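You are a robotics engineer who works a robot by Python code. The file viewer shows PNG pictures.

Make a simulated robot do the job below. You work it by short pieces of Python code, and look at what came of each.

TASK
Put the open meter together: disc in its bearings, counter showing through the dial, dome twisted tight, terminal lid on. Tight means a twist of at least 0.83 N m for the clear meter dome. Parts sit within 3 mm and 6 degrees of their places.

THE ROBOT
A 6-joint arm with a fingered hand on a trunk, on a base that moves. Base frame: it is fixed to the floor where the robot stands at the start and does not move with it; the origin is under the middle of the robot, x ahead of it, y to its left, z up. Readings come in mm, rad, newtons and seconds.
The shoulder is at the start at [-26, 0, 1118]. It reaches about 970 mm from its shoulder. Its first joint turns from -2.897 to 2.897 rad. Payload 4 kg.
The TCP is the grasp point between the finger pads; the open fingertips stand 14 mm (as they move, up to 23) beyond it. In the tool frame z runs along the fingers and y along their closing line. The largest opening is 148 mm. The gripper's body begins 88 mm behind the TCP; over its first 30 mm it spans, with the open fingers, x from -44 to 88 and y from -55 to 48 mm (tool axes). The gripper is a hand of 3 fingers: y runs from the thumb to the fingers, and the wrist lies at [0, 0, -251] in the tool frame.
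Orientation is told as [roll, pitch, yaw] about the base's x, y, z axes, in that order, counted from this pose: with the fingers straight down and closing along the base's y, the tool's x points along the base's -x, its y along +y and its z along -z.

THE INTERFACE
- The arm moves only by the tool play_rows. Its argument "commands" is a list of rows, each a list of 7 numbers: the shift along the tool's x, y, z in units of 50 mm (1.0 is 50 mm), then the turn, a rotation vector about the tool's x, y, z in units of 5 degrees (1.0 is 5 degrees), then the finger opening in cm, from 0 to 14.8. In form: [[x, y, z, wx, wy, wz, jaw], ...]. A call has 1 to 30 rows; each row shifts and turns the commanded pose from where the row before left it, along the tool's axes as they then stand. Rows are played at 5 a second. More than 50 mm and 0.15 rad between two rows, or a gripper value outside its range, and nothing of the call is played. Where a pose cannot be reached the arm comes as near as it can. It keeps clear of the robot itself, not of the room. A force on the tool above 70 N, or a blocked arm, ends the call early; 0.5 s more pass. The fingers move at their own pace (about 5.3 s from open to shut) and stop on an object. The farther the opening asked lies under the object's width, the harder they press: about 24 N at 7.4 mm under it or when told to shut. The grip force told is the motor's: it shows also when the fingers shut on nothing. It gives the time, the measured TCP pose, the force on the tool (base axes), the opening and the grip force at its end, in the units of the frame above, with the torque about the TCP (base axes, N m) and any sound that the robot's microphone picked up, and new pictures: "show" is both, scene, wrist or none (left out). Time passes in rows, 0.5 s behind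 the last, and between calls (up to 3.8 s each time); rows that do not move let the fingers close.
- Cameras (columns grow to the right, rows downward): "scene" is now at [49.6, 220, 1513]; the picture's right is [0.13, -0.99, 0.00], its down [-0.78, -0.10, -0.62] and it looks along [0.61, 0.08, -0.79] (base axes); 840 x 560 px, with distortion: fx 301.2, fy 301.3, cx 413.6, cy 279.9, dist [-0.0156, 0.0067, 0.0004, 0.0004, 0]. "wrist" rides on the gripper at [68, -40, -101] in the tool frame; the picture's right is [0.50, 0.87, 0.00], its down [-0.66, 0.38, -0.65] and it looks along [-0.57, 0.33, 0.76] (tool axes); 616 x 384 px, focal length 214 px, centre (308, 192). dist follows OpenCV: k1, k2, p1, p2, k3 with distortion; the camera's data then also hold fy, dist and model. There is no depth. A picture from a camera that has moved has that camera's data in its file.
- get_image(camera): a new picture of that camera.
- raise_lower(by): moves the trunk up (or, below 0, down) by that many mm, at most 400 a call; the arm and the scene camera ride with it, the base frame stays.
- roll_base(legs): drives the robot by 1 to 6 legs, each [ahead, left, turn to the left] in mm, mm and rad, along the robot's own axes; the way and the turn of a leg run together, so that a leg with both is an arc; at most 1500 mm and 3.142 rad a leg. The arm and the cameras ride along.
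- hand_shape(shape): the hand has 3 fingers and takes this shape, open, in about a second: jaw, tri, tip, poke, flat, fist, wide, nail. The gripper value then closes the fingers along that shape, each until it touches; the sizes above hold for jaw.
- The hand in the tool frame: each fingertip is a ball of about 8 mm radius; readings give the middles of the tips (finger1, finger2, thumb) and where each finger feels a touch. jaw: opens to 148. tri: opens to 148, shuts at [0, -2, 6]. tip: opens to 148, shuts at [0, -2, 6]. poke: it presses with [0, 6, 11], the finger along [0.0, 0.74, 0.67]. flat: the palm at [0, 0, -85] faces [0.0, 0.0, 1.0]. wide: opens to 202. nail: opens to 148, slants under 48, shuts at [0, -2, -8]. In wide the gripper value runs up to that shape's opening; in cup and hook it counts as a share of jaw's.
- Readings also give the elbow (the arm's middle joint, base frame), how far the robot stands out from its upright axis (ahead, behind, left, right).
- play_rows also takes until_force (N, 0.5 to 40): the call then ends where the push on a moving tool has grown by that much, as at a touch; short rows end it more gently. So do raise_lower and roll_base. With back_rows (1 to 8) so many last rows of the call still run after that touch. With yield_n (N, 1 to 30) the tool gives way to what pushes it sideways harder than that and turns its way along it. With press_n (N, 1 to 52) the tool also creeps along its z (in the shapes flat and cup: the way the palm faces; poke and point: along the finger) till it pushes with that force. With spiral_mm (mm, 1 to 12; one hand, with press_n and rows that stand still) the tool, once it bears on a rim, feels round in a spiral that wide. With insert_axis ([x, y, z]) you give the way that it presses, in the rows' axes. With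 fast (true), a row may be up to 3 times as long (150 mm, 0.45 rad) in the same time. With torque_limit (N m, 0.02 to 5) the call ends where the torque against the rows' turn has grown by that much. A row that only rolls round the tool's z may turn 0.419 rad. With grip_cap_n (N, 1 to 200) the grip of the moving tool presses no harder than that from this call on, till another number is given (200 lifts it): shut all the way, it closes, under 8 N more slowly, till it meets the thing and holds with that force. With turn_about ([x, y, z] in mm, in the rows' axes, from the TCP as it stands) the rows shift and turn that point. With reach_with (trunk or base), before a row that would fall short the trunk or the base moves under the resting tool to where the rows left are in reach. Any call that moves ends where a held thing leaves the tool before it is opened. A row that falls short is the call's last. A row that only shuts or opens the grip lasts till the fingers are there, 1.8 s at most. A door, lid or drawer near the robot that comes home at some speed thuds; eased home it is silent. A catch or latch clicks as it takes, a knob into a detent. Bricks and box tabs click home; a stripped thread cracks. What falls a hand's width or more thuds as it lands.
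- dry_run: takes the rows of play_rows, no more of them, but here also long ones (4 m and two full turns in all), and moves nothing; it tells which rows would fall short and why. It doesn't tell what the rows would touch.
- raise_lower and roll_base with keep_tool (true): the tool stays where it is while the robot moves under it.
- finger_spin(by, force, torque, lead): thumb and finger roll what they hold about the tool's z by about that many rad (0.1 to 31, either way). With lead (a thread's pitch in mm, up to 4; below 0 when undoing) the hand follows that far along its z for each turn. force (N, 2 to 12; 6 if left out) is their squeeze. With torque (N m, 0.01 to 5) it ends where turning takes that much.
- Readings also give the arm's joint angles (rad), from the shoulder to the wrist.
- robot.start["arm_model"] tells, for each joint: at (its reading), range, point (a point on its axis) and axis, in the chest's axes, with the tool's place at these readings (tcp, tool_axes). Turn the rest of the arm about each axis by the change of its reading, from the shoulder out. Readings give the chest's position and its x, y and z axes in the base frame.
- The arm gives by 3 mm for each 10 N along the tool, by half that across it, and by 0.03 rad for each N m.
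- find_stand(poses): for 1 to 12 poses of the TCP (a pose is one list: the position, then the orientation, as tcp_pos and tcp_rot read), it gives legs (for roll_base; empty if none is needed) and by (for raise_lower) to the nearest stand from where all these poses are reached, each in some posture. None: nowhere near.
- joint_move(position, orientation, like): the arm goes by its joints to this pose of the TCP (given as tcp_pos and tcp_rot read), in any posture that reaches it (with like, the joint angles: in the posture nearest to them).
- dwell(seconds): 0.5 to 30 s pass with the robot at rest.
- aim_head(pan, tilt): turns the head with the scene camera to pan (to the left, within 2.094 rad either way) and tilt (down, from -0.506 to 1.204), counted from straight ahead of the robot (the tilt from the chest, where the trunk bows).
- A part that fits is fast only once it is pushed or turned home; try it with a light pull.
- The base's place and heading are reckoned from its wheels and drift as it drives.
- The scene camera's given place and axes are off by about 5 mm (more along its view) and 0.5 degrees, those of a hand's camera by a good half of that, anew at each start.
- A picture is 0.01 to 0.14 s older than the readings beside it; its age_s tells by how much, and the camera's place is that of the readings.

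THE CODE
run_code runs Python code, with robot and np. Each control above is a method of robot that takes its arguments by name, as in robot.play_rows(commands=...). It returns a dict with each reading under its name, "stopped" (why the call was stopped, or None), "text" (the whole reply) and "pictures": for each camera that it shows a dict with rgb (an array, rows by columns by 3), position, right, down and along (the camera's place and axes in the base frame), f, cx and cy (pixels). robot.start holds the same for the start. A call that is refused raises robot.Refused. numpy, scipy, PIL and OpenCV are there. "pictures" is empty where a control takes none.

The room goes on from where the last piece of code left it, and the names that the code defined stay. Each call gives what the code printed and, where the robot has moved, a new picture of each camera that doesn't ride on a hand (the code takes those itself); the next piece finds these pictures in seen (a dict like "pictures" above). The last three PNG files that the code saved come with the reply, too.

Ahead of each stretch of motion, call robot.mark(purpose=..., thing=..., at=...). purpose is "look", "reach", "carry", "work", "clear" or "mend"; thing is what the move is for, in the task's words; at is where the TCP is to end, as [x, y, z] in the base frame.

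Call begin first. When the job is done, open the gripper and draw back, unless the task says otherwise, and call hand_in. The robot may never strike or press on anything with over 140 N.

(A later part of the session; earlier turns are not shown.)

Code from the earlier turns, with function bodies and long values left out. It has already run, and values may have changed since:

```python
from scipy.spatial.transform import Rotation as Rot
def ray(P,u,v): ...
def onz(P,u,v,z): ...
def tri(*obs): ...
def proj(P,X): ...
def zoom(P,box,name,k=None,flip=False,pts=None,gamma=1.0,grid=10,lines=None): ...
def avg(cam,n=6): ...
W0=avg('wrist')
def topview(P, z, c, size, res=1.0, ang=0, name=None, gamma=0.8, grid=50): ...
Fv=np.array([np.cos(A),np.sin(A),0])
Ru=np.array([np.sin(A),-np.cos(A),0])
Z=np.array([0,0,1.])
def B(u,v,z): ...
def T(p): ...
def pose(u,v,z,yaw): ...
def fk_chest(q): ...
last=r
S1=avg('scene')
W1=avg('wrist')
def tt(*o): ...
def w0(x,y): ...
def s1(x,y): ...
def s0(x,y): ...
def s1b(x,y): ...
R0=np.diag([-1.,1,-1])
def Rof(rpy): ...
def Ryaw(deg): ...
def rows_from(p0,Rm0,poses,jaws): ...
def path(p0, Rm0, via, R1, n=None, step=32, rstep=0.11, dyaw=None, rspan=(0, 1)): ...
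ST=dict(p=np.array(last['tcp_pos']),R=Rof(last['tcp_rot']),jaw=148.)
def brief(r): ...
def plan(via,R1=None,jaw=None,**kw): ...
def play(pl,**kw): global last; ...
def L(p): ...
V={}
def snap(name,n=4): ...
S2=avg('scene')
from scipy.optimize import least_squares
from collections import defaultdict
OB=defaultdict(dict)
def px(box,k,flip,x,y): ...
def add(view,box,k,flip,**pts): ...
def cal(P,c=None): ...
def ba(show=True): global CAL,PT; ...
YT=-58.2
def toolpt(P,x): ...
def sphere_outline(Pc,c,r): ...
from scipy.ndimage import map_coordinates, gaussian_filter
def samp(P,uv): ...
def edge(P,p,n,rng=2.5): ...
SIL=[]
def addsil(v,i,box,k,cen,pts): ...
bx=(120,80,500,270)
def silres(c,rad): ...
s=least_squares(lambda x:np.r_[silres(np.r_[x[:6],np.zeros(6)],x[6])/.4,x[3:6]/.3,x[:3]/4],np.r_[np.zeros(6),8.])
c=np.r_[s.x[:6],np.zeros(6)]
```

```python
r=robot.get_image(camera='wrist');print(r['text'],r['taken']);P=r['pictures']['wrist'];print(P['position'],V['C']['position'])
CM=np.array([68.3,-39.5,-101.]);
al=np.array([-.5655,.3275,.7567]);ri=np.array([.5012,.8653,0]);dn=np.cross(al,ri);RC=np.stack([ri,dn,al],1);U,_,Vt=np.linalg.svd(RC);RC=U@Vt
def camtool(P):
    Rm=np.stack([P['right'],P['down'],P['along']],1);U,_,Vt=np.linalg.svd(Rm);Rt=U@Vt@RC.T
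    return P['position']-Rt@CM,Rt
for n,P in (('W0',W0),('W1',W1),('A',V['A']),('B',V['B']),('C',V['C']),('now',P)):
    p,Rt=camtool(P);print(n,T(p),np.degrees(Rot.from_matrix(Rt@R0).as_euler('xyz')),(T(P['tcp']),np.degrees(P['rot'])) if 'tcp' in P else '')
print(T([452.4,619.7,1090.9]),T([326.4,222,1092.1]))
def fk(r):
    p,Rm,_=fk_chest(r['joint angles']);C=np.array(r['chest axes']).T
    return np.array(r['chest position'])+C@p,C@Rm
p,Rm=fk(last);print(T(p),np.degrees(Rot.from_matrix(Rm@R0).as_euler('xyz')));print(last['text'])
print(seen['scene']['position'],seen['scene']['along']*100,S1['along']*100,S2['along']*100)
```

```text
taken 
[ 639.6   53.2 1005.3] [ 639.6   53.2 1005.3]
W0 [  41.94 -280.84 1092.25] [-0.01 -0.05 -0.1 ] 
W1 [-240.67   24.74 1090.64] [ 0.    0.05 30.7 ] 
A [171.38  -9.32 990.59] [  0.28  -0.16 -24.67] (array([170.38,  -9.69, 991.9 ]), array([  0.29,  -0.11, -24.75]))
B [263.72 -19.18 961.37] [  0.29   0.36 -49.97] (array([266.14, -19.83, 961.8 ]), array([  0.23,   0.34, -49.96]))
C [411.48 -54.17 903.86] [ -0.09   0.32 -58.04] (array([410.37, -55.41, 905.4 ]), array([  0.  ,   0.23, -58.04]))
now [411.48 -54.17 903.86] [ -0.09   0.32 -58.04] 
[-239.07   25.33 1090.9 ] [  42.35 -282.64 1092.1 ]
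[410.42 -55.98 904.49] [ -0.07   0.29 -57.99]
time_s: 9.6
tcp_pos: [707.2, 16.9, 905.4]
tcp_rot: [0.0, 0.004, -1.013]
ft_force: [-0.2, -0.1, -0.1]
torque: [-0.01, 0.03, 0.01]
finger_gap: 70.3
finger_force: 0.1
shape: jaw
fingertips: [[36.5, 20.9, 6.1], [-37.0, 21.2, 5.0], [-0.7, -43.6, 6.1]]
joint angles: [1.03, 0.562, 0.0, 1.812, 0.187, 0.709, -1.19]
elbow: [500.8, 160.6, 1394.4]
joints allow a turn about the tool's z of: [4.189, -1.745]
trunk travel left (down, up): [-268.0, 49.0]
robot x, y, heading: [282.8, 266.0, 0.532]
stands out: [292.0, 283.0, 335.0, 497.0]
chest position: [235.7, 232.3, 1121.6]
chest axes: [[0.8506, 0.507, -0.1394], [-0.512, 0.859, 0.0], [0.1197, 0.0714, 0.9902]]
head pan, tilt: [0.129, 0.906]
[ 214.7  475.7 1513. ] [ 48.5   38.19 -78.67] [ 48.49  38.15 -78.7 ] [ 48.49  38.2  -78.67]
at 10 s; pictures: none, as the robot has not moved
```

```python
JA=dict(W1=[-0.611,0.049,0,1.925,-0.093,1.056,-0.92],A=[0.572,0.073,0,2.234,0.12,0.717,-1.26],B=[0.784,0.253,0,2.103,0.164,0.696,-1.068],C=last['joint angles'])
V['W1']['tcp']=np.array([452.4,619.7,1090.9]);V['W1']['rot']=np.array([0,0,.537])
for v in JA:
    r=dict(last);r['joint angles']=JA[v];V[v]['fk']=fk(r);print(v,T(V[v]['fk'][0]),np.degrees(Rot.from_matrix(V[v]['fk'][1]@R0).as_euler('xyz')))
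def prep(P):
    p,Rt=camtool(P);P['p0']=(p+P['tcp']+P['fk'][0])/3
    P['R0']=Rot.from_matrix([Rt,Rof(P['rot'])]).mean().as_matrix();P['d']=np.zeros(6)
for v in JA: prep(V[v])
def mount(c): return CM+RC@c[:3],RC@Rot.from_rotvec(np.radians(c[3:6])).as_matrix()
def toolpose(P,d=None):
    d=P['d'] if d is None else d
    return P['p0']+d[:3],Rot.from_rotvec(np.radians(d[3:])).as_matrix()@P['R0']
CAL=np.zeros(14)
def toolcam(c=None):
    c=CAL if c is None else c;m,Rm=mount(c)
    return dict(position=m,right=Rm[:,0],down=Rm[:,1],along=Rm[:,2],f=214.1+c[12],cx=307.5,cy=191.5)
def cal(P,c=None,d=None):
    c=CAL if c is None else c;Q=dict(P)
    if P.get('dist') is not None:
        Rm=np.stack([P['right'],P['down'],P['along']],1);U,_,Vt=np.linalg.svd(Rm);Rm=U@Vt
        Q['position']=P['position']+Rm@c[6:9];R2=Rm@Rot.from_rotvec(np.radians(c[9:12])).as_matrix()
    else:
        p,Rt=toolpose(P,d);m,Rm=mount(c);Q['position']=p+Rt@m;R2=Rt@Rm;Q['cx']=307.5;Q['cy']=191.5;Q['f']=214.1+c[12]
    Q['right'],Q['down'],Q['along']=R2.T
    return Q
def silres(c):
    Pc=toolcam(c);o=[]
    for v,i,e in SIL:
        oo,d=ray(Pc,*e);o.append(np.linalg.norm(np.cross(V[v]['tips'][i]-oo,d))-8.5-c[13])
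    return np.array(o)
from scipy.sparse import lil_matrix
def ba(show=True):
    global CAL,PT
    names=[n for n in OB if len(OB[n])>1]
    X0=np.array([tri(*[(cal(V[v]),*uv) for v,uv in OB[n].items()])[0] for n in names])
    byv=defaultdict(list)
    for i,n in enumerate(names):
        for v,uv in OB[n].items(): byv[v].append((i,*uv))
    byv={v:np.array(a) for v,a in byv.items()};wv=[v for v in byv if 'p0' in V[v]];n0=14+6*len(wv)
    def res(x):
        c=x[:14];D=x[14:n0].reshape(-1,6);X=x[n0:].reshape(-1,3)
        o=[c/np.array([2.5,2.5,3.5,.35,.35,.35,5,5,7,.6,.6,.6,1.,1.]),(D/np.array([.6,.6,.6,.06,.06,.06])).ravel(),silres(c)/.9]
        for v,a in byv.items(): o.append(((proj(cal(V[v],c,D[wv.index(v)] if v in wv else None),X[a[:,0].astype(int)])-a[:,1:])/.35).ravel())
        return np.concatenate(o)
    s=least_squares(res,np.r_[CAL,np.concatenate([V[v]['d'] for v in wv]),X0.ravel()],loss='soft_l1',f_scale=1.5,x_scale='jac')
    CAL=s.x[:14];X=s.x[n0:].reshape(-1,3);PT={n:T(x) for n,x in zip(names,X)}
    for i,v in enumerate(wv): V[v]['d']=s.x[14+6*i:20+6*i];print(v,V[v]['d'],T(toolpose(V[v])[0]))
    C=np.sqrt(np.diag(np.linalg.inv(s.jac.T@s.jac)))
    print('cal',CAL,'\nsd ',C[:14],'rms px',np.sqrt(np.mean(s.fun[n0+len(SIL):]**2))*.35,'sil',np.std(silres(CAL)))
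    for i,n in enumerate(names):
        e={v:round(float(np.linalg.norm(proj(cal(V[v]),X[i])[0]-uv)),1) for v,uv in OB[n].items()}
        if show is True or (show and n.startswith(show)) or max(e.values())>1: print(n,PT[n],e)
OB['gH'].pop('C')
ba(('hub','st','sn','sf','se','pin','sh','n','f','c','sB','t','d','k','l'))
```

```text
W1 [-240.09   23.77 1091.12] [-0.09  0.03 30.89]
A [170.77 -10.62 991.2 ] [  0.24  -0.1  -24.7 ]
B [265.46 -21.25 961.29] [  0.19   0.35 -49.9 ]
C [410.42 -55.98 904.49] [ -0.07   0.29 -57.99]
A [-0.11 -0.17 -0.03  0.03  0.03 -0.01] [170.93 -10.05 991.19]
B [-0.41 -0.16 -0.3  -0.02  0.02 -0.06] [265.05 -20.52 961.18]
C [ 0.43  0.19  0.27  0.   -0.02  0.01] [410.81 -54.72 904.85]
W1 [ 0.03  0.13  0.09 -0.01 -0.02  0.05] [-240.04   24.7  1090.98]
cal [-2.47 -0.65  1.28  0.2  -0.2   0.34  2.14 -1.89  9.04 -0.23 -0.47 -0.79  0.09  0.03] 
sd  [0.36 0.52 0.94 0.13 0.12 0.08 2.01 1.82 1.99 0.14 0.15 0.09 0.77 0.26] rms px 0.19133294271670817 sil 0.47902468074278953
sBL [172.9   74.66 788.31] {'A': 0.2, 'B': 0.0, 'S': 0.2}
sBR [325.26  78.19 787.82] {'A': 0.2, 'B': 0.2, 'S': 0.2, 'C': 0.2}
pinL [208.38  10.   891.91] {'A': 0.1, 'B': 0.1}
pinR [292.38  11.01 892.68] {'A': 0.4, 'B': 0.2, 'S': 0.1, 'C': 0.1}
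shL [208.39   9.17 857.24] {'A': 0.3, 'B': 0.2}
shR [292.05  10.7  857.37] {'A': 0.1, 'B': 0.1, 'C': 0.0}
cBL [226.5   15.02 833.15] {'A': 0.2, 'B': 0.2}
cBR [274.27  16.3  832.79] {'A': 0.2, 'B': 0.1}
cFR [274.53  -9.62 833.3 ] {'A': 0.3, 'B': 0.1, 'S': 0.7}
cFL [227.01 -10.91 834.05] {'A': 0.3, 'B': 0.3, 'S': 0.5}
nL [244.95 -32.   855.44] {'A': 0.1, 'B': 0.1}
nR [257.27 -31.07 852.41] {'A': 0.2, 'B': 0.1}
fL [244.27  26.77 847.88] {'A': 1.1, 'B': 0.5}
fR [258.16  26.88 847.43] {'A': 0.9, 'B': 0.5}
t1 [222.17 -86.6  817.52] {'A': 0.2, 'B': 0.1, 'S': 0.1}
t2 [241.83 -86.25 817.95] {'A': 0.1, 'B': 0.1, 'S': 0.1}
t3 [261.68 -85.89 818.28] {'A': 0.1, 'B': 0.1, 'S': 0.1}
t4 [281.8  -85.48 817.97] {'A': 0.1, 'B': 0.1, 'S': 0.1}
t5 [ 222.69 -100.53  816.48] {'A': 0.1, 'S': 0.1}
t6 [ 242.19 -100.17  817.99] {'A': 0.1, 'B': 0.1, 'S': 0.1}
t7 [262.03 -99.74 818.13] {'A': 0.1, 'B': 0.0, 'S': 0.1}
t8 [281.96 -99.39 817.88] {'A': 0.1, 'B': 0.1, 'S': 0.0}
dBL [142.81 301.06 778.77] {'A': 0.1, 'S': 0.4, 'W1': 0.1}
dBR [243.02 304.15 776.34] {'A': 0.4, 'B': 0.4, 'S': 0.3}
dFR [243.56 238.47 778.37] {'A': 0.8, 'B': 0.4, 'S': 0.2}
dFL [143.5  237.67 776.28] {'A': 0.3, 'S': 0.3, 'W1': 0.3}
dhL [151.19 259.58 778.81] {'A': 0.0, 'S': 0.1, 'W1': 0.1}
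dhR [235.17 261.24 778.79] {'A': 0.2, 'B': 0.1, 'S': 0.0}
khL [-390.22  257.19  775.61] {'S': 0.3, 'W1': 0.2}
khR [-304.98  256.68  780.22] {'S': 0.1, 'W1': 0.1}
lBL [-390.47  139.79  788.84] {'S': 0.1, 'W1': 0.1}
lBR [-349.33  134.15  792.33] {'S': 0.3, 'W1': 0.2}
lFR [-356.98   48.08  793.36] {'S': 0.3, 'W1': 0.2}
lFL [-397.73   52.69  790.81] {'S': 0.3, 'W1': 0.3}
hub [405.93 -66.55 840.92] {'B': 0.6, 'S': 0.7, 'A': 0.5}
stFL [393.16 -95.72 783.18] {'B': 0.6, 'S': 0.3, 'C': 0.0, 'A': 0.2}
stBL [391.4  -16.17 782.67] {'B': 0.2, 'S': 0.3, 'C': 0.0, 'A': 0.2}
snL [416.98 -83.7  827.94] {'C': 0.1, 'B': 0.0, 'A': 0.1}
snR [428.52 -83.12 827.83] {'C': 0.1, 'B': 0.1, 'A': 0.1}
sfL [414.98 -27.86 828.58] {'C': 0.0, 'B': 0.0}
sfR [428.61 -27.43 825.62] {'C': 0.2, 'B': 0.3}
seL [413.62 -88.48 825.08] {'C': 0.1, 'B': 0.4, 'A': 0.2}
seR [431.18 -88.23 825.4 ] {'C': 0.1, 'B': 0.1, 'A': 0.2}
at 10 s; pictures: none, as the robot has not moved
```

```python
TH=1.15
def Fr(o,deg=TH):
    a=np.radians(deg);Rm=np.stack([Ru,Fv,Z],1)@Rot.from_rotvec([0,0,a]).as_matrix();p=B(*o)
    return lambda X: p+np.atleast_2d(np.array(X,float))@Rm.T
def rect(x0,x1,y0,y1,z): return np.array([[x0,y0,z],[x1,y0,z],[x1,y1,z],[x0,y1,z],[x0,y0,z]],float)
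tt_=np.linspace(0,2*np.pi,90)
def circ(c,r): return np.stack([c[0]+r*np.cos(tt_),c[1]+r*np.sin(tt_),0*tt_+c[2]],1)
def circv(c,r): return np.stack([c[0]+r*np.cos(tt_),0*tt_+c[1],c[2]+r*np.sin(tt_)],1)
def bearings():
    o=[]
    for s in(-1,1):
        o+= [rect(-9,-3,s*25,s*31,0),rect(3,9,s*25,s*31,0),rect(-9,9,s*32,s*35,0)]
    return o
def discw(r=37.5): return [circv((0,-.7,0),r),circv((0,.7,0),r),np.array([[0,-21,0],[0,41,0]])]
fs=Fr((422.1,-55.5,827.5));fd=Fr((422.3,-65.5,823));fm=Fr((250.5,-3.5,853.5))
def ov(v,box,name,Ls,k=None,gamma=.75): zoom(V[v],box,name,k=k,flip=V[v].get('dist') is None,gamma=gamma,lines=[proj(cal(V[v]),l) for l in Ls])
Ls=[fs(l) for l in bearings()]+[fd(l) for l in discw()]
ov('C',(250,80,350,175),'a.png',Ls,k=11)
ov('B',(180,135,260,205),'b.png',Ls,k=13)
ov('B',(290,62,370,145),'c.png',[fm(l) for l in bearings()],k=12)
```

```text
a.png k 11 box (250, 80, 350, 175) size (1100, 1045) flip True
b.png k 13 box (180, 135, 260, 205) size (1040, 910) flip True
c.png k 12 box (290, 62, 370, 145) size (960, 996) flip True
at 10 s; pictures: a.png, b.png, c.png
```

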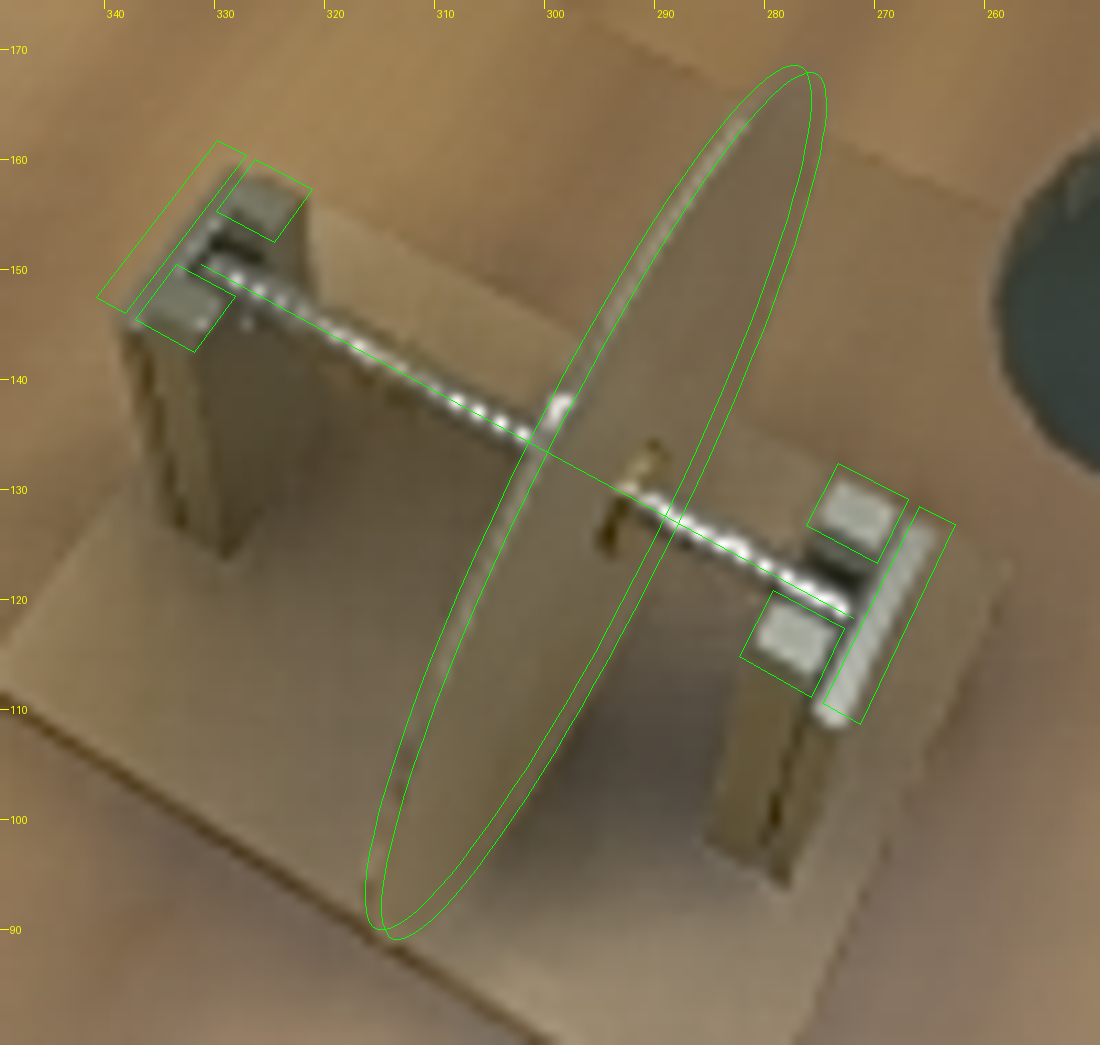

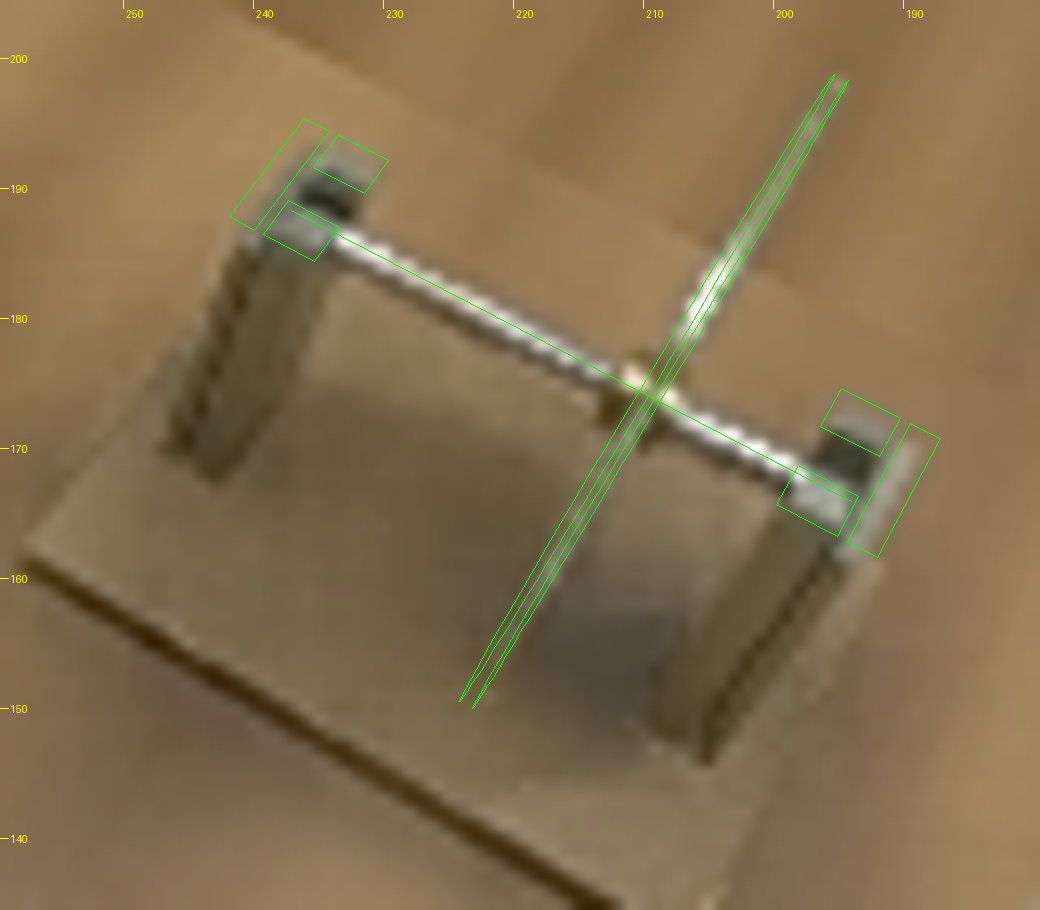

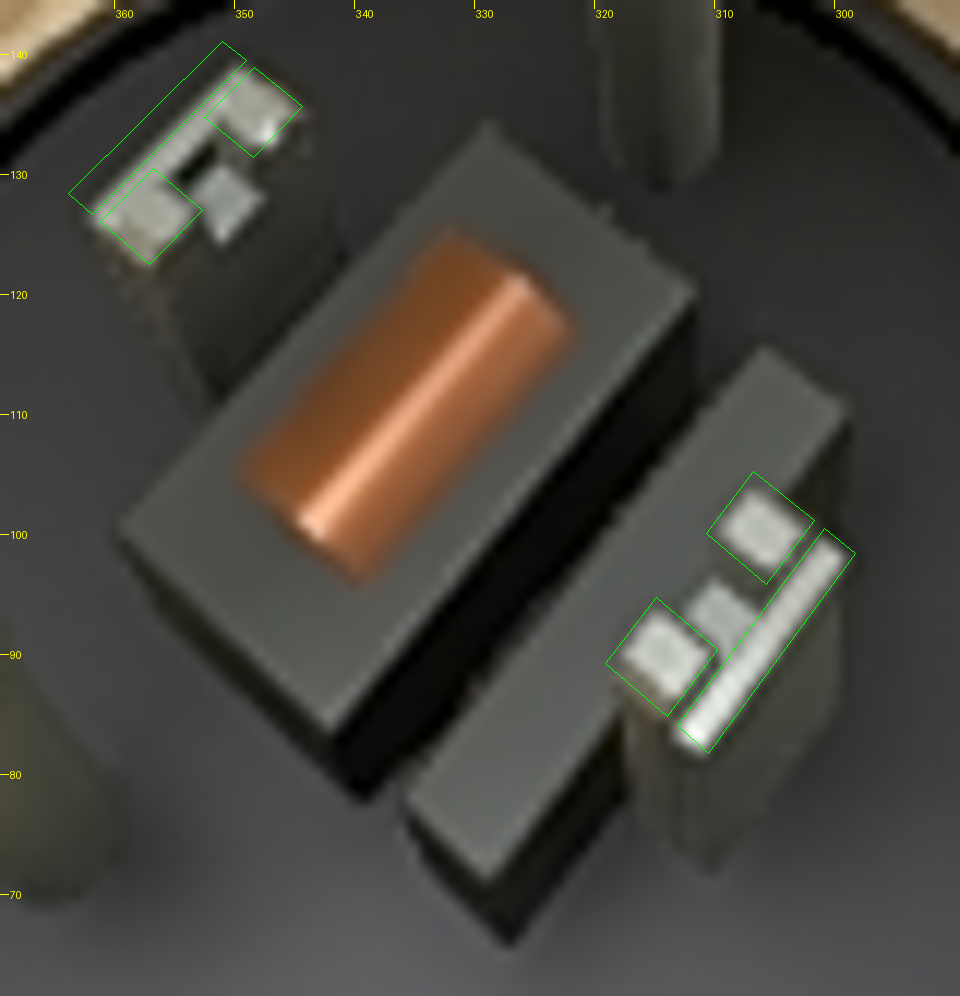

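```python
Pc=toolcam();e1=np.array([.866,.5,0]);n1=np.array([.5,-.866,0])
def onplane(P,uv,n,d0):
    o,d=ray(P,*uv);return o+d*(d0-o@n)/(d@n)
for w in (9,11):
  for nm,q in dict(mid70=(293,416),dis70=(407,491),dis70edge=(372,503),mid70edge=(222,418),mid148=(250,417),dis148=(288,533)).items():
    X=onplane(Pc,px((0,0,616,384),2,True,*q),n1,w);print(w,nm,round(X@e1,1),round(X[2],1))
pl=plan([B(422.3,-62.4,885),B(422.3,-62.4,856)],jaw=28,n=6)
print(robot.dry_run(commands=pl[0])['text'])
zoom(seen['scene'],(720,395,840,515),'a.png',k=8,gamma=.8)
```

```text
9 mid70 60.8 -45.2
9 dis70 54.8 -13.5
9 dis70edge 61.5 -14.8
9 mid70edge 67.8 -49.5
9 mid148 65.2 -47.9
9 dis148 76.1 -17.3
11 mid70 60.0 -47.0
11 dis70 54.2 -16.4
11 dis70edge 60.7 -17.6
11 mid70edge 66.8 -51.2
11 mid148 64.2 -49.7
11 dis148 74.8 -20.0
every row is in reach
fingertips at the last pose, as now bent (base frame): [[705.0, 46.0, 851.0], [744.0, -17.0, 851.0], [670.0, -19.0, 851.0]]
a.png k 8 box (720, 395, 840, 515) size (960, 960) flip False
at 10 s; pictures: scene, a.png
```

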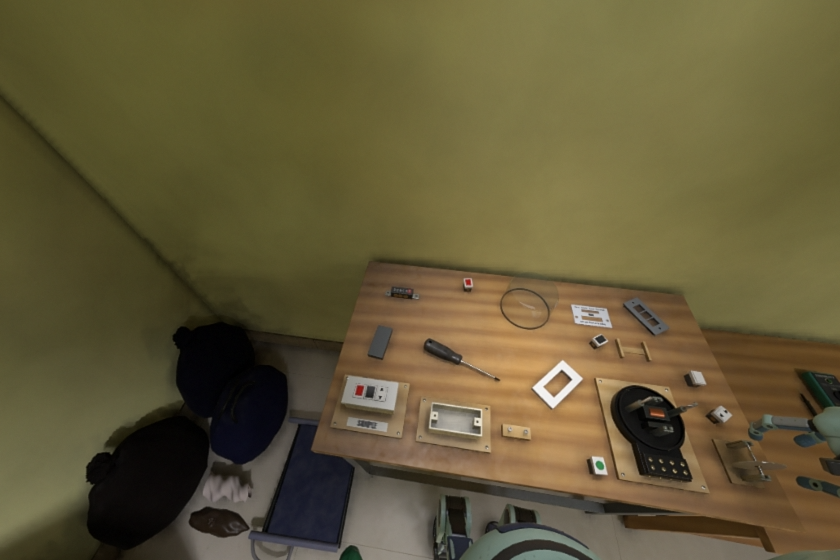

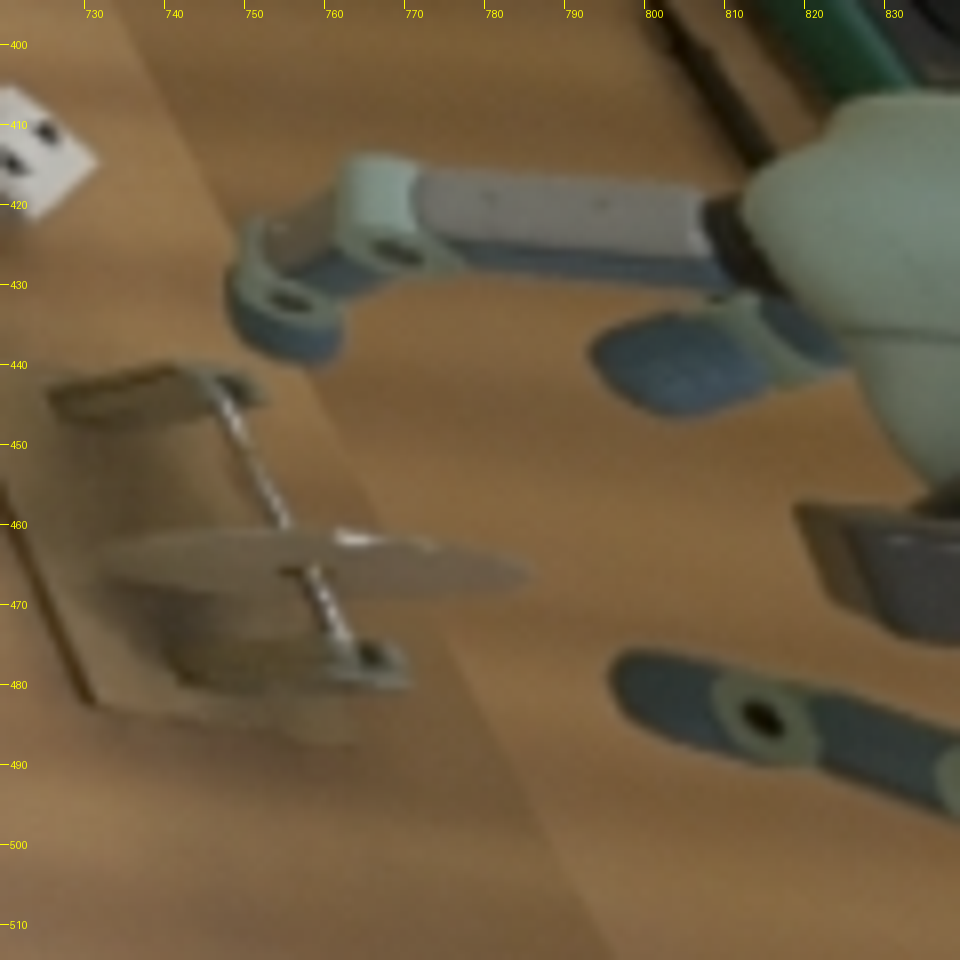

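```python
YT=-60+TH
def snap(name,n=6):
    ps=[robot.get_image(camera='wrist')['pictures']['wrist'] for i in range(n)]
    P=dict(ps[-1]);P['rgb']=np.mean([p['rgb'].astype(float) for p in ps[1:]],0)
    P['tcp']=np.array(last['tcp_pos']);P['rot']=np.array(last['tcp_rot']);P['tips']=np.array(last['fingertips']);P['fk']=fk(last);P['cmd']=(ST['p'].copy(),ST['R'].copy());prep(P);V[name]=P
    print('  snap',name,T(P['p0']),np.degrees(Rot.from_matrix(P['R0']@R0).as_euler('xyz')));return P
def hold(jaw,n): return ([[0,0,0,0,0,0,jaw/10]]*n,[(ST['p'],ST['R'])]*n,[jaw]*n)
def cat(*pls): return tuple(sum([list(p[i]) for p in pls],[]) for i in range(3))
g=B(422.5,-62.5,856.5)
robot.mark(purpose='reach',thing='disc',at=L(g))
play(plan([B(422.5,-62.5,888),g],Ryaw(YT),jaw=28,n=7));snap('D')
ov('D',(190,80,430,260),'a.png',Ls)
```

```text
t 11.2 T [421.72 -61.96 856.3 ] rot [  0.     0.17 -58.5 ] F [-0.3, 0.2, -0.4] M [-0.02, -0.01, 0.0] gap 28.0 ff 0.1 stop None
   fingertips: [[19.4, 10.7, 4.8], [-17.7, 10.8, 4.6], [0.3, -22.2, 5.5]] | joint angles: [1.042, 0.667, 0.0, 1.796, 0.209, 0.623, -1.222] | joints allow a turn about the tool's z of: [4.189, -1.745] | trunk travel left (down, up): [-268.0, 49.0]
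   cmd [422.5 -62.5 856.5]
  snap D [421.57 -62.37 856.44] [ -0.01   0.19 -58.53]
a.png k 5 box (190, 80, 430, 260) size (1200, 900) flip True
at 11 s; pictures: scene, a.png
```

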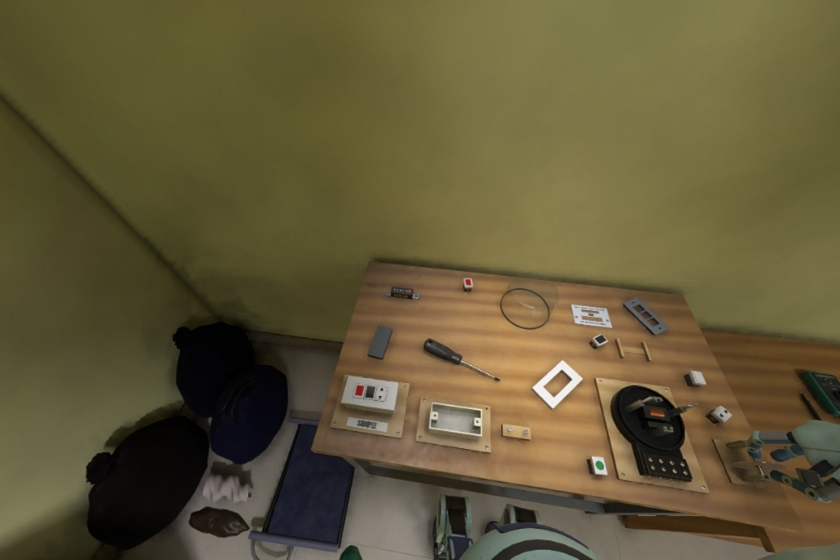

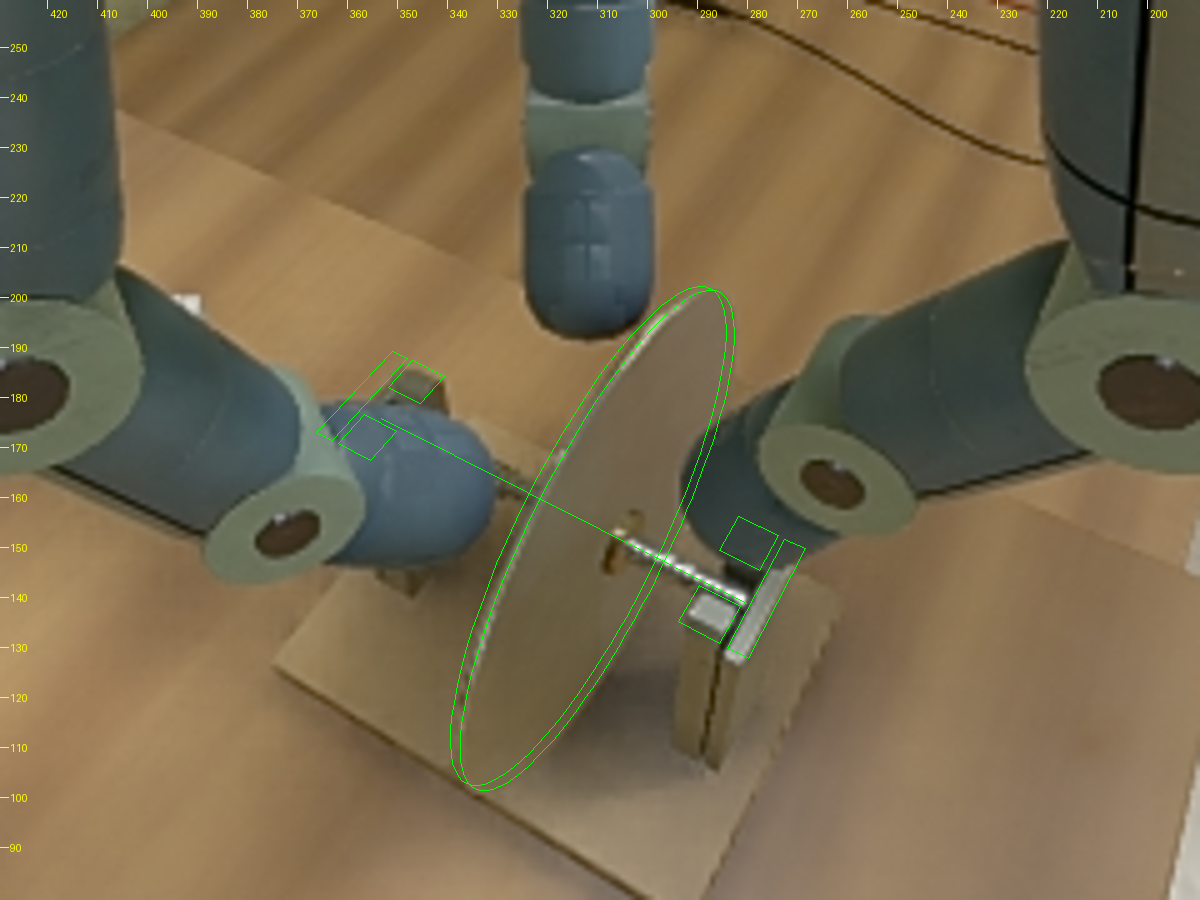

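```python
play(hold(0,3),grip_cap_n=10);snap('E')
ov('E',(230,80,390,220),'a.png',Ls)
```

```text
t 13.4 T [421.53 -62.08 856.6 ] rot [  0.     0.17 -58.5 ] F [0.0, -0.1, -0.2] M [0.03, 0.04, -0.03] gap 2.5 ff 9.9 stop None
   mean force: [-0.02, 0.01, 0.19] | fingertips: [[6.7, 3.9, 4.6], [-6.0, 3.5, 5.1], [0.2, -8.6, 6.4]] | touch: [-, -, [0.3, -3.4, 7.0]] | joint angles: [1.042, 0.665, 0.0, 1.796, 0.209, 0.623, -1.222] | joints allow a turn about the tool's z of: [4.189, -1.745] | trunk travel left (down, up): [-268.0, 49.0]
   cmd [422.5 -62.5 856.5]
  snap E [421.54 -62.37 857.01] [ -0.01   0.18 -58.53]
a.png k 7 box (230, 80, 390, 220) size (1120, 980) flip True
at 13 s; pictures: scene, a.png
```

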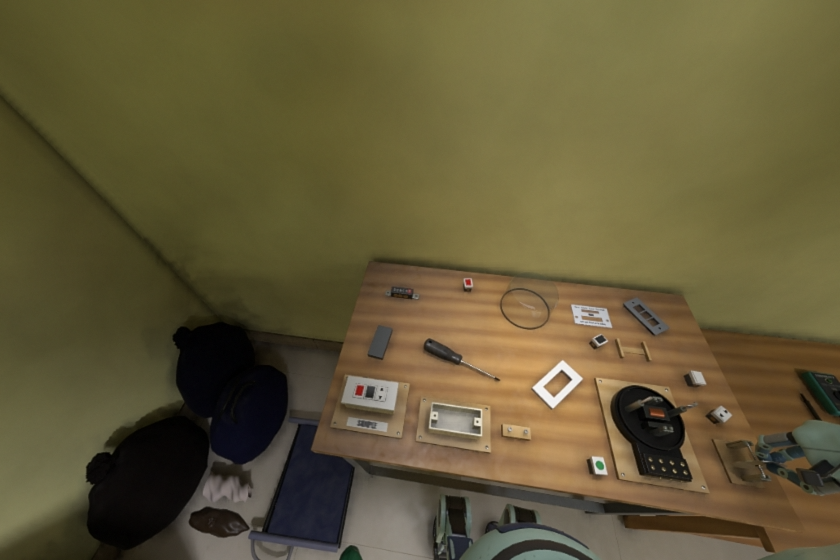

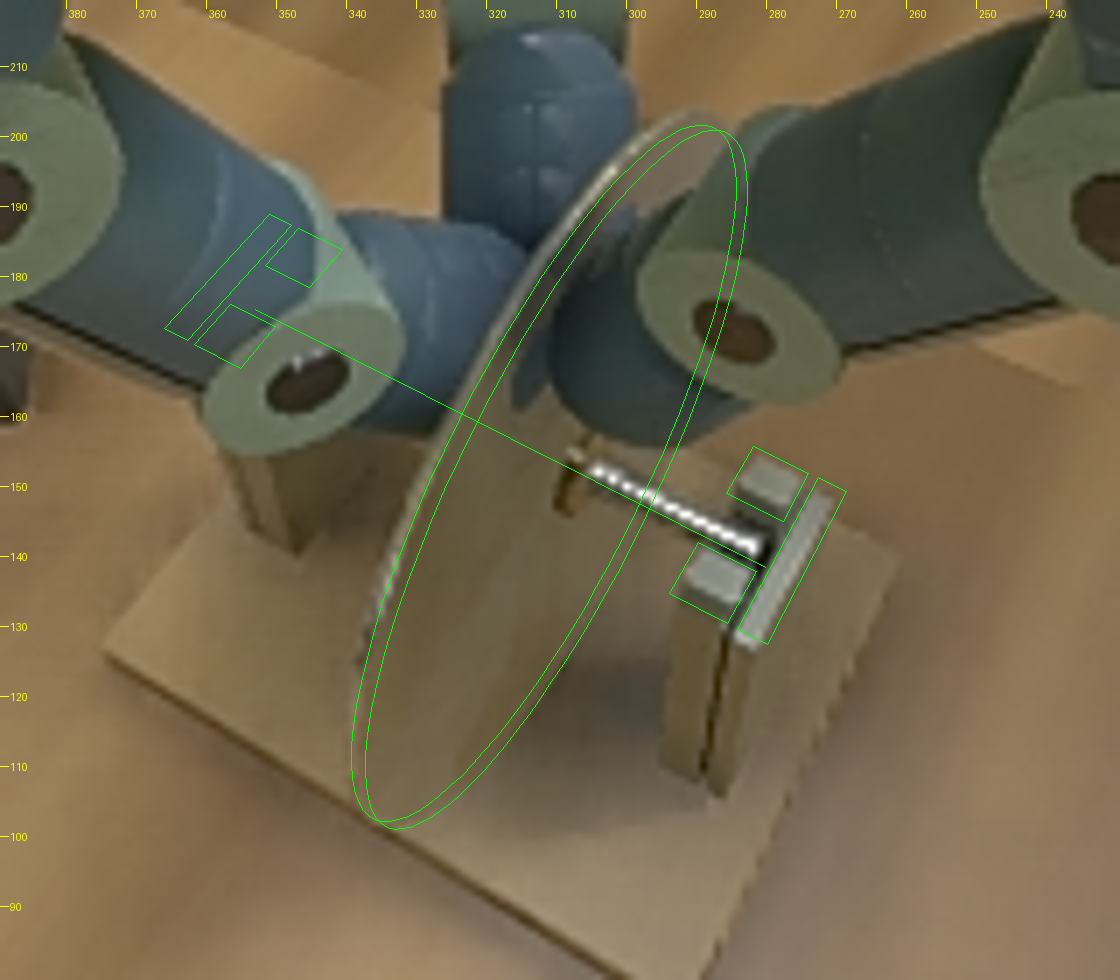

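```python
robot.mark(purpose='carry',thing='disc',at=L(B(250.9,-10.5,882.5)))
play(plan([ST['p']+14*Z],n=4));snap('F')
dz=V['F']['p0']-V['E']['p0']
ov('F',(230,80,390,220),'a.png',[fs(l) for l in bearings()]+[fd(l)+dz for l in discw()])
```

```text
t 14.7 T [421.25 -60.77 871.7 ] rot [  0.     0.17 -58.5 ] F [-0.1, 1.8, 0.3] M [0.02, -0.01, 0.01] gap 2.5 ff 10.2 stop None
   fingertips: [[6.7, 3.9, 4.6], [-6.0, 3.5, 5.1], [0.2, -8.6, 6.4]] | touch: [-, -, [-0.2, -3.6, 4.6]] | joint angles: [1.042, 0.637, 0.0, 1.798, 0.202, 0.649, -1.213] | joints allow a turn about the tool's z of: [4.189, -1.745] | trunk travel left (down, up): [-268.0, 49.0]
   cmd [422.5 -62.5 870.5]
  snap F [420.84 -61.05 871.38] [ -0.     0.21 -58.52]
a.png k 7 box (230, 80, 390, 220) size (1120, 980) flip True
at 15 s; pictures: scene, a.png
```

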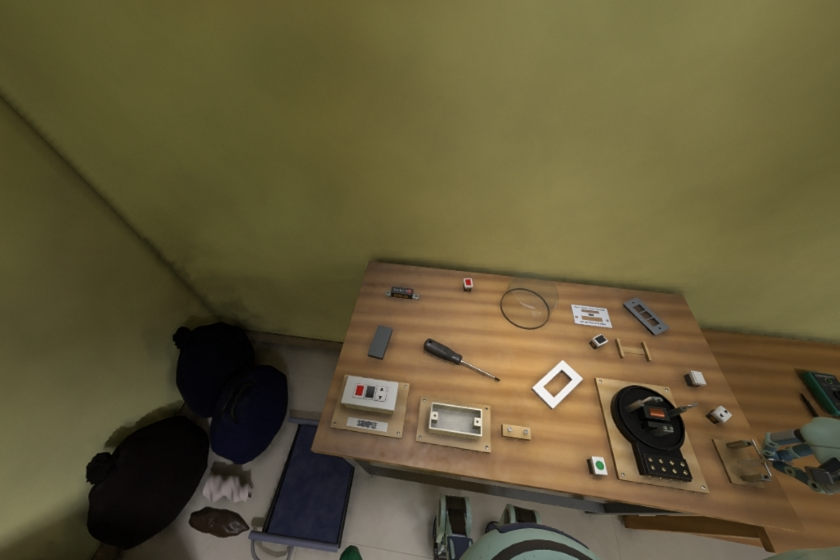

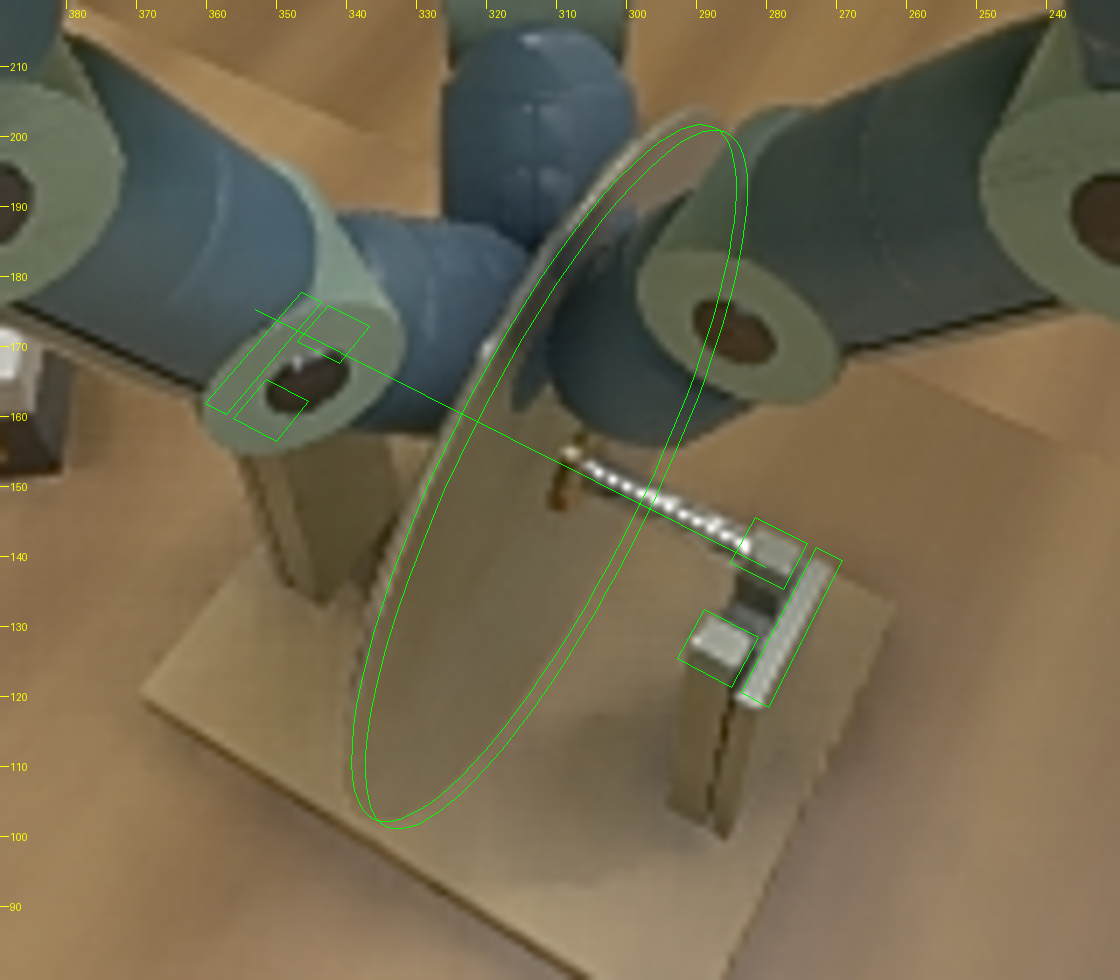

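```python
play(plan([B(420,-62,960),B(251,-11.5,965),B(251,-11.5,911)],n=14));snap('G')
fm2=Fr((250.5,-3.5,853.5))
def bearings():
    o=[]
    for s in(-1,1):
        o+= [rect(-8.5,-3.5,s*25.5,s*30.5,0),rect(3.5,8.5,s*25.5,s*30.5,0),rect(-9,9,s*32,s*34,-2)]
    return o
def meterw(f): return [f(l) for l in bearings()+[rect(-24,24,-7,19,-20),rect(-24,24,-25,-15,-20),circ((-42,14,4),5),circ((42,14,4),5),circ((-42,14,39),2.2),circ((42,14,39),2.2)]]
def held(v,Ls_tool):
    p,Rm=toolpose(V[v]);return [p+l@Rm.T for l in Ls_tool]
def totool(v,Ls_):
    p,Rm=toolpose(V[v]);return [(l-p)@Rm for l in Ls_]
dt=totool('E',[fd(l) for l in discw()])
ov('G',(210,60,420,220),'a.png',meterw(fm2)+held('G',dt))
zoom(V['G'],(250,85,370,215),'b.png',k=8,flip=True,gamma=.7)
```

```text
t 17.7 T [251.45 -13.08 911.7 ] rot [  0.     0.06 -59.01] F [-0.4, -0.1, 0.3] M [0.0, -0.01, -0.04] gap 2.5 ff 10.4 stop None
   fingertips: [[6.7, 3.9, 4.6], [-6.0, 3.5, 5.1], [0.2, -8.6, 6.4]] | touch: [-, -, [0.2, -3.9, 4.4]] | joint angles: [0.728, 0.347, 0.0, 2.143, 0.18, 0.557, -0.88] | joints allow a turn about the tool's z of: [3.84, -2.094] | trunk travel left (down, up): [-268.0, 49.0]
   cmd [251.  -11.5 911. ]
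  snap G [250.65 -12.43 911.78] [  0.02   0.08 -59.03]
a.png k 6 box (210, 60, 420, 220) size (1260, 960) flip True
b.png k 8 box (250, 85, 370, 215) size (960, 1040) flip True
at 18 s; pictures: scene, a.png, b.png
```

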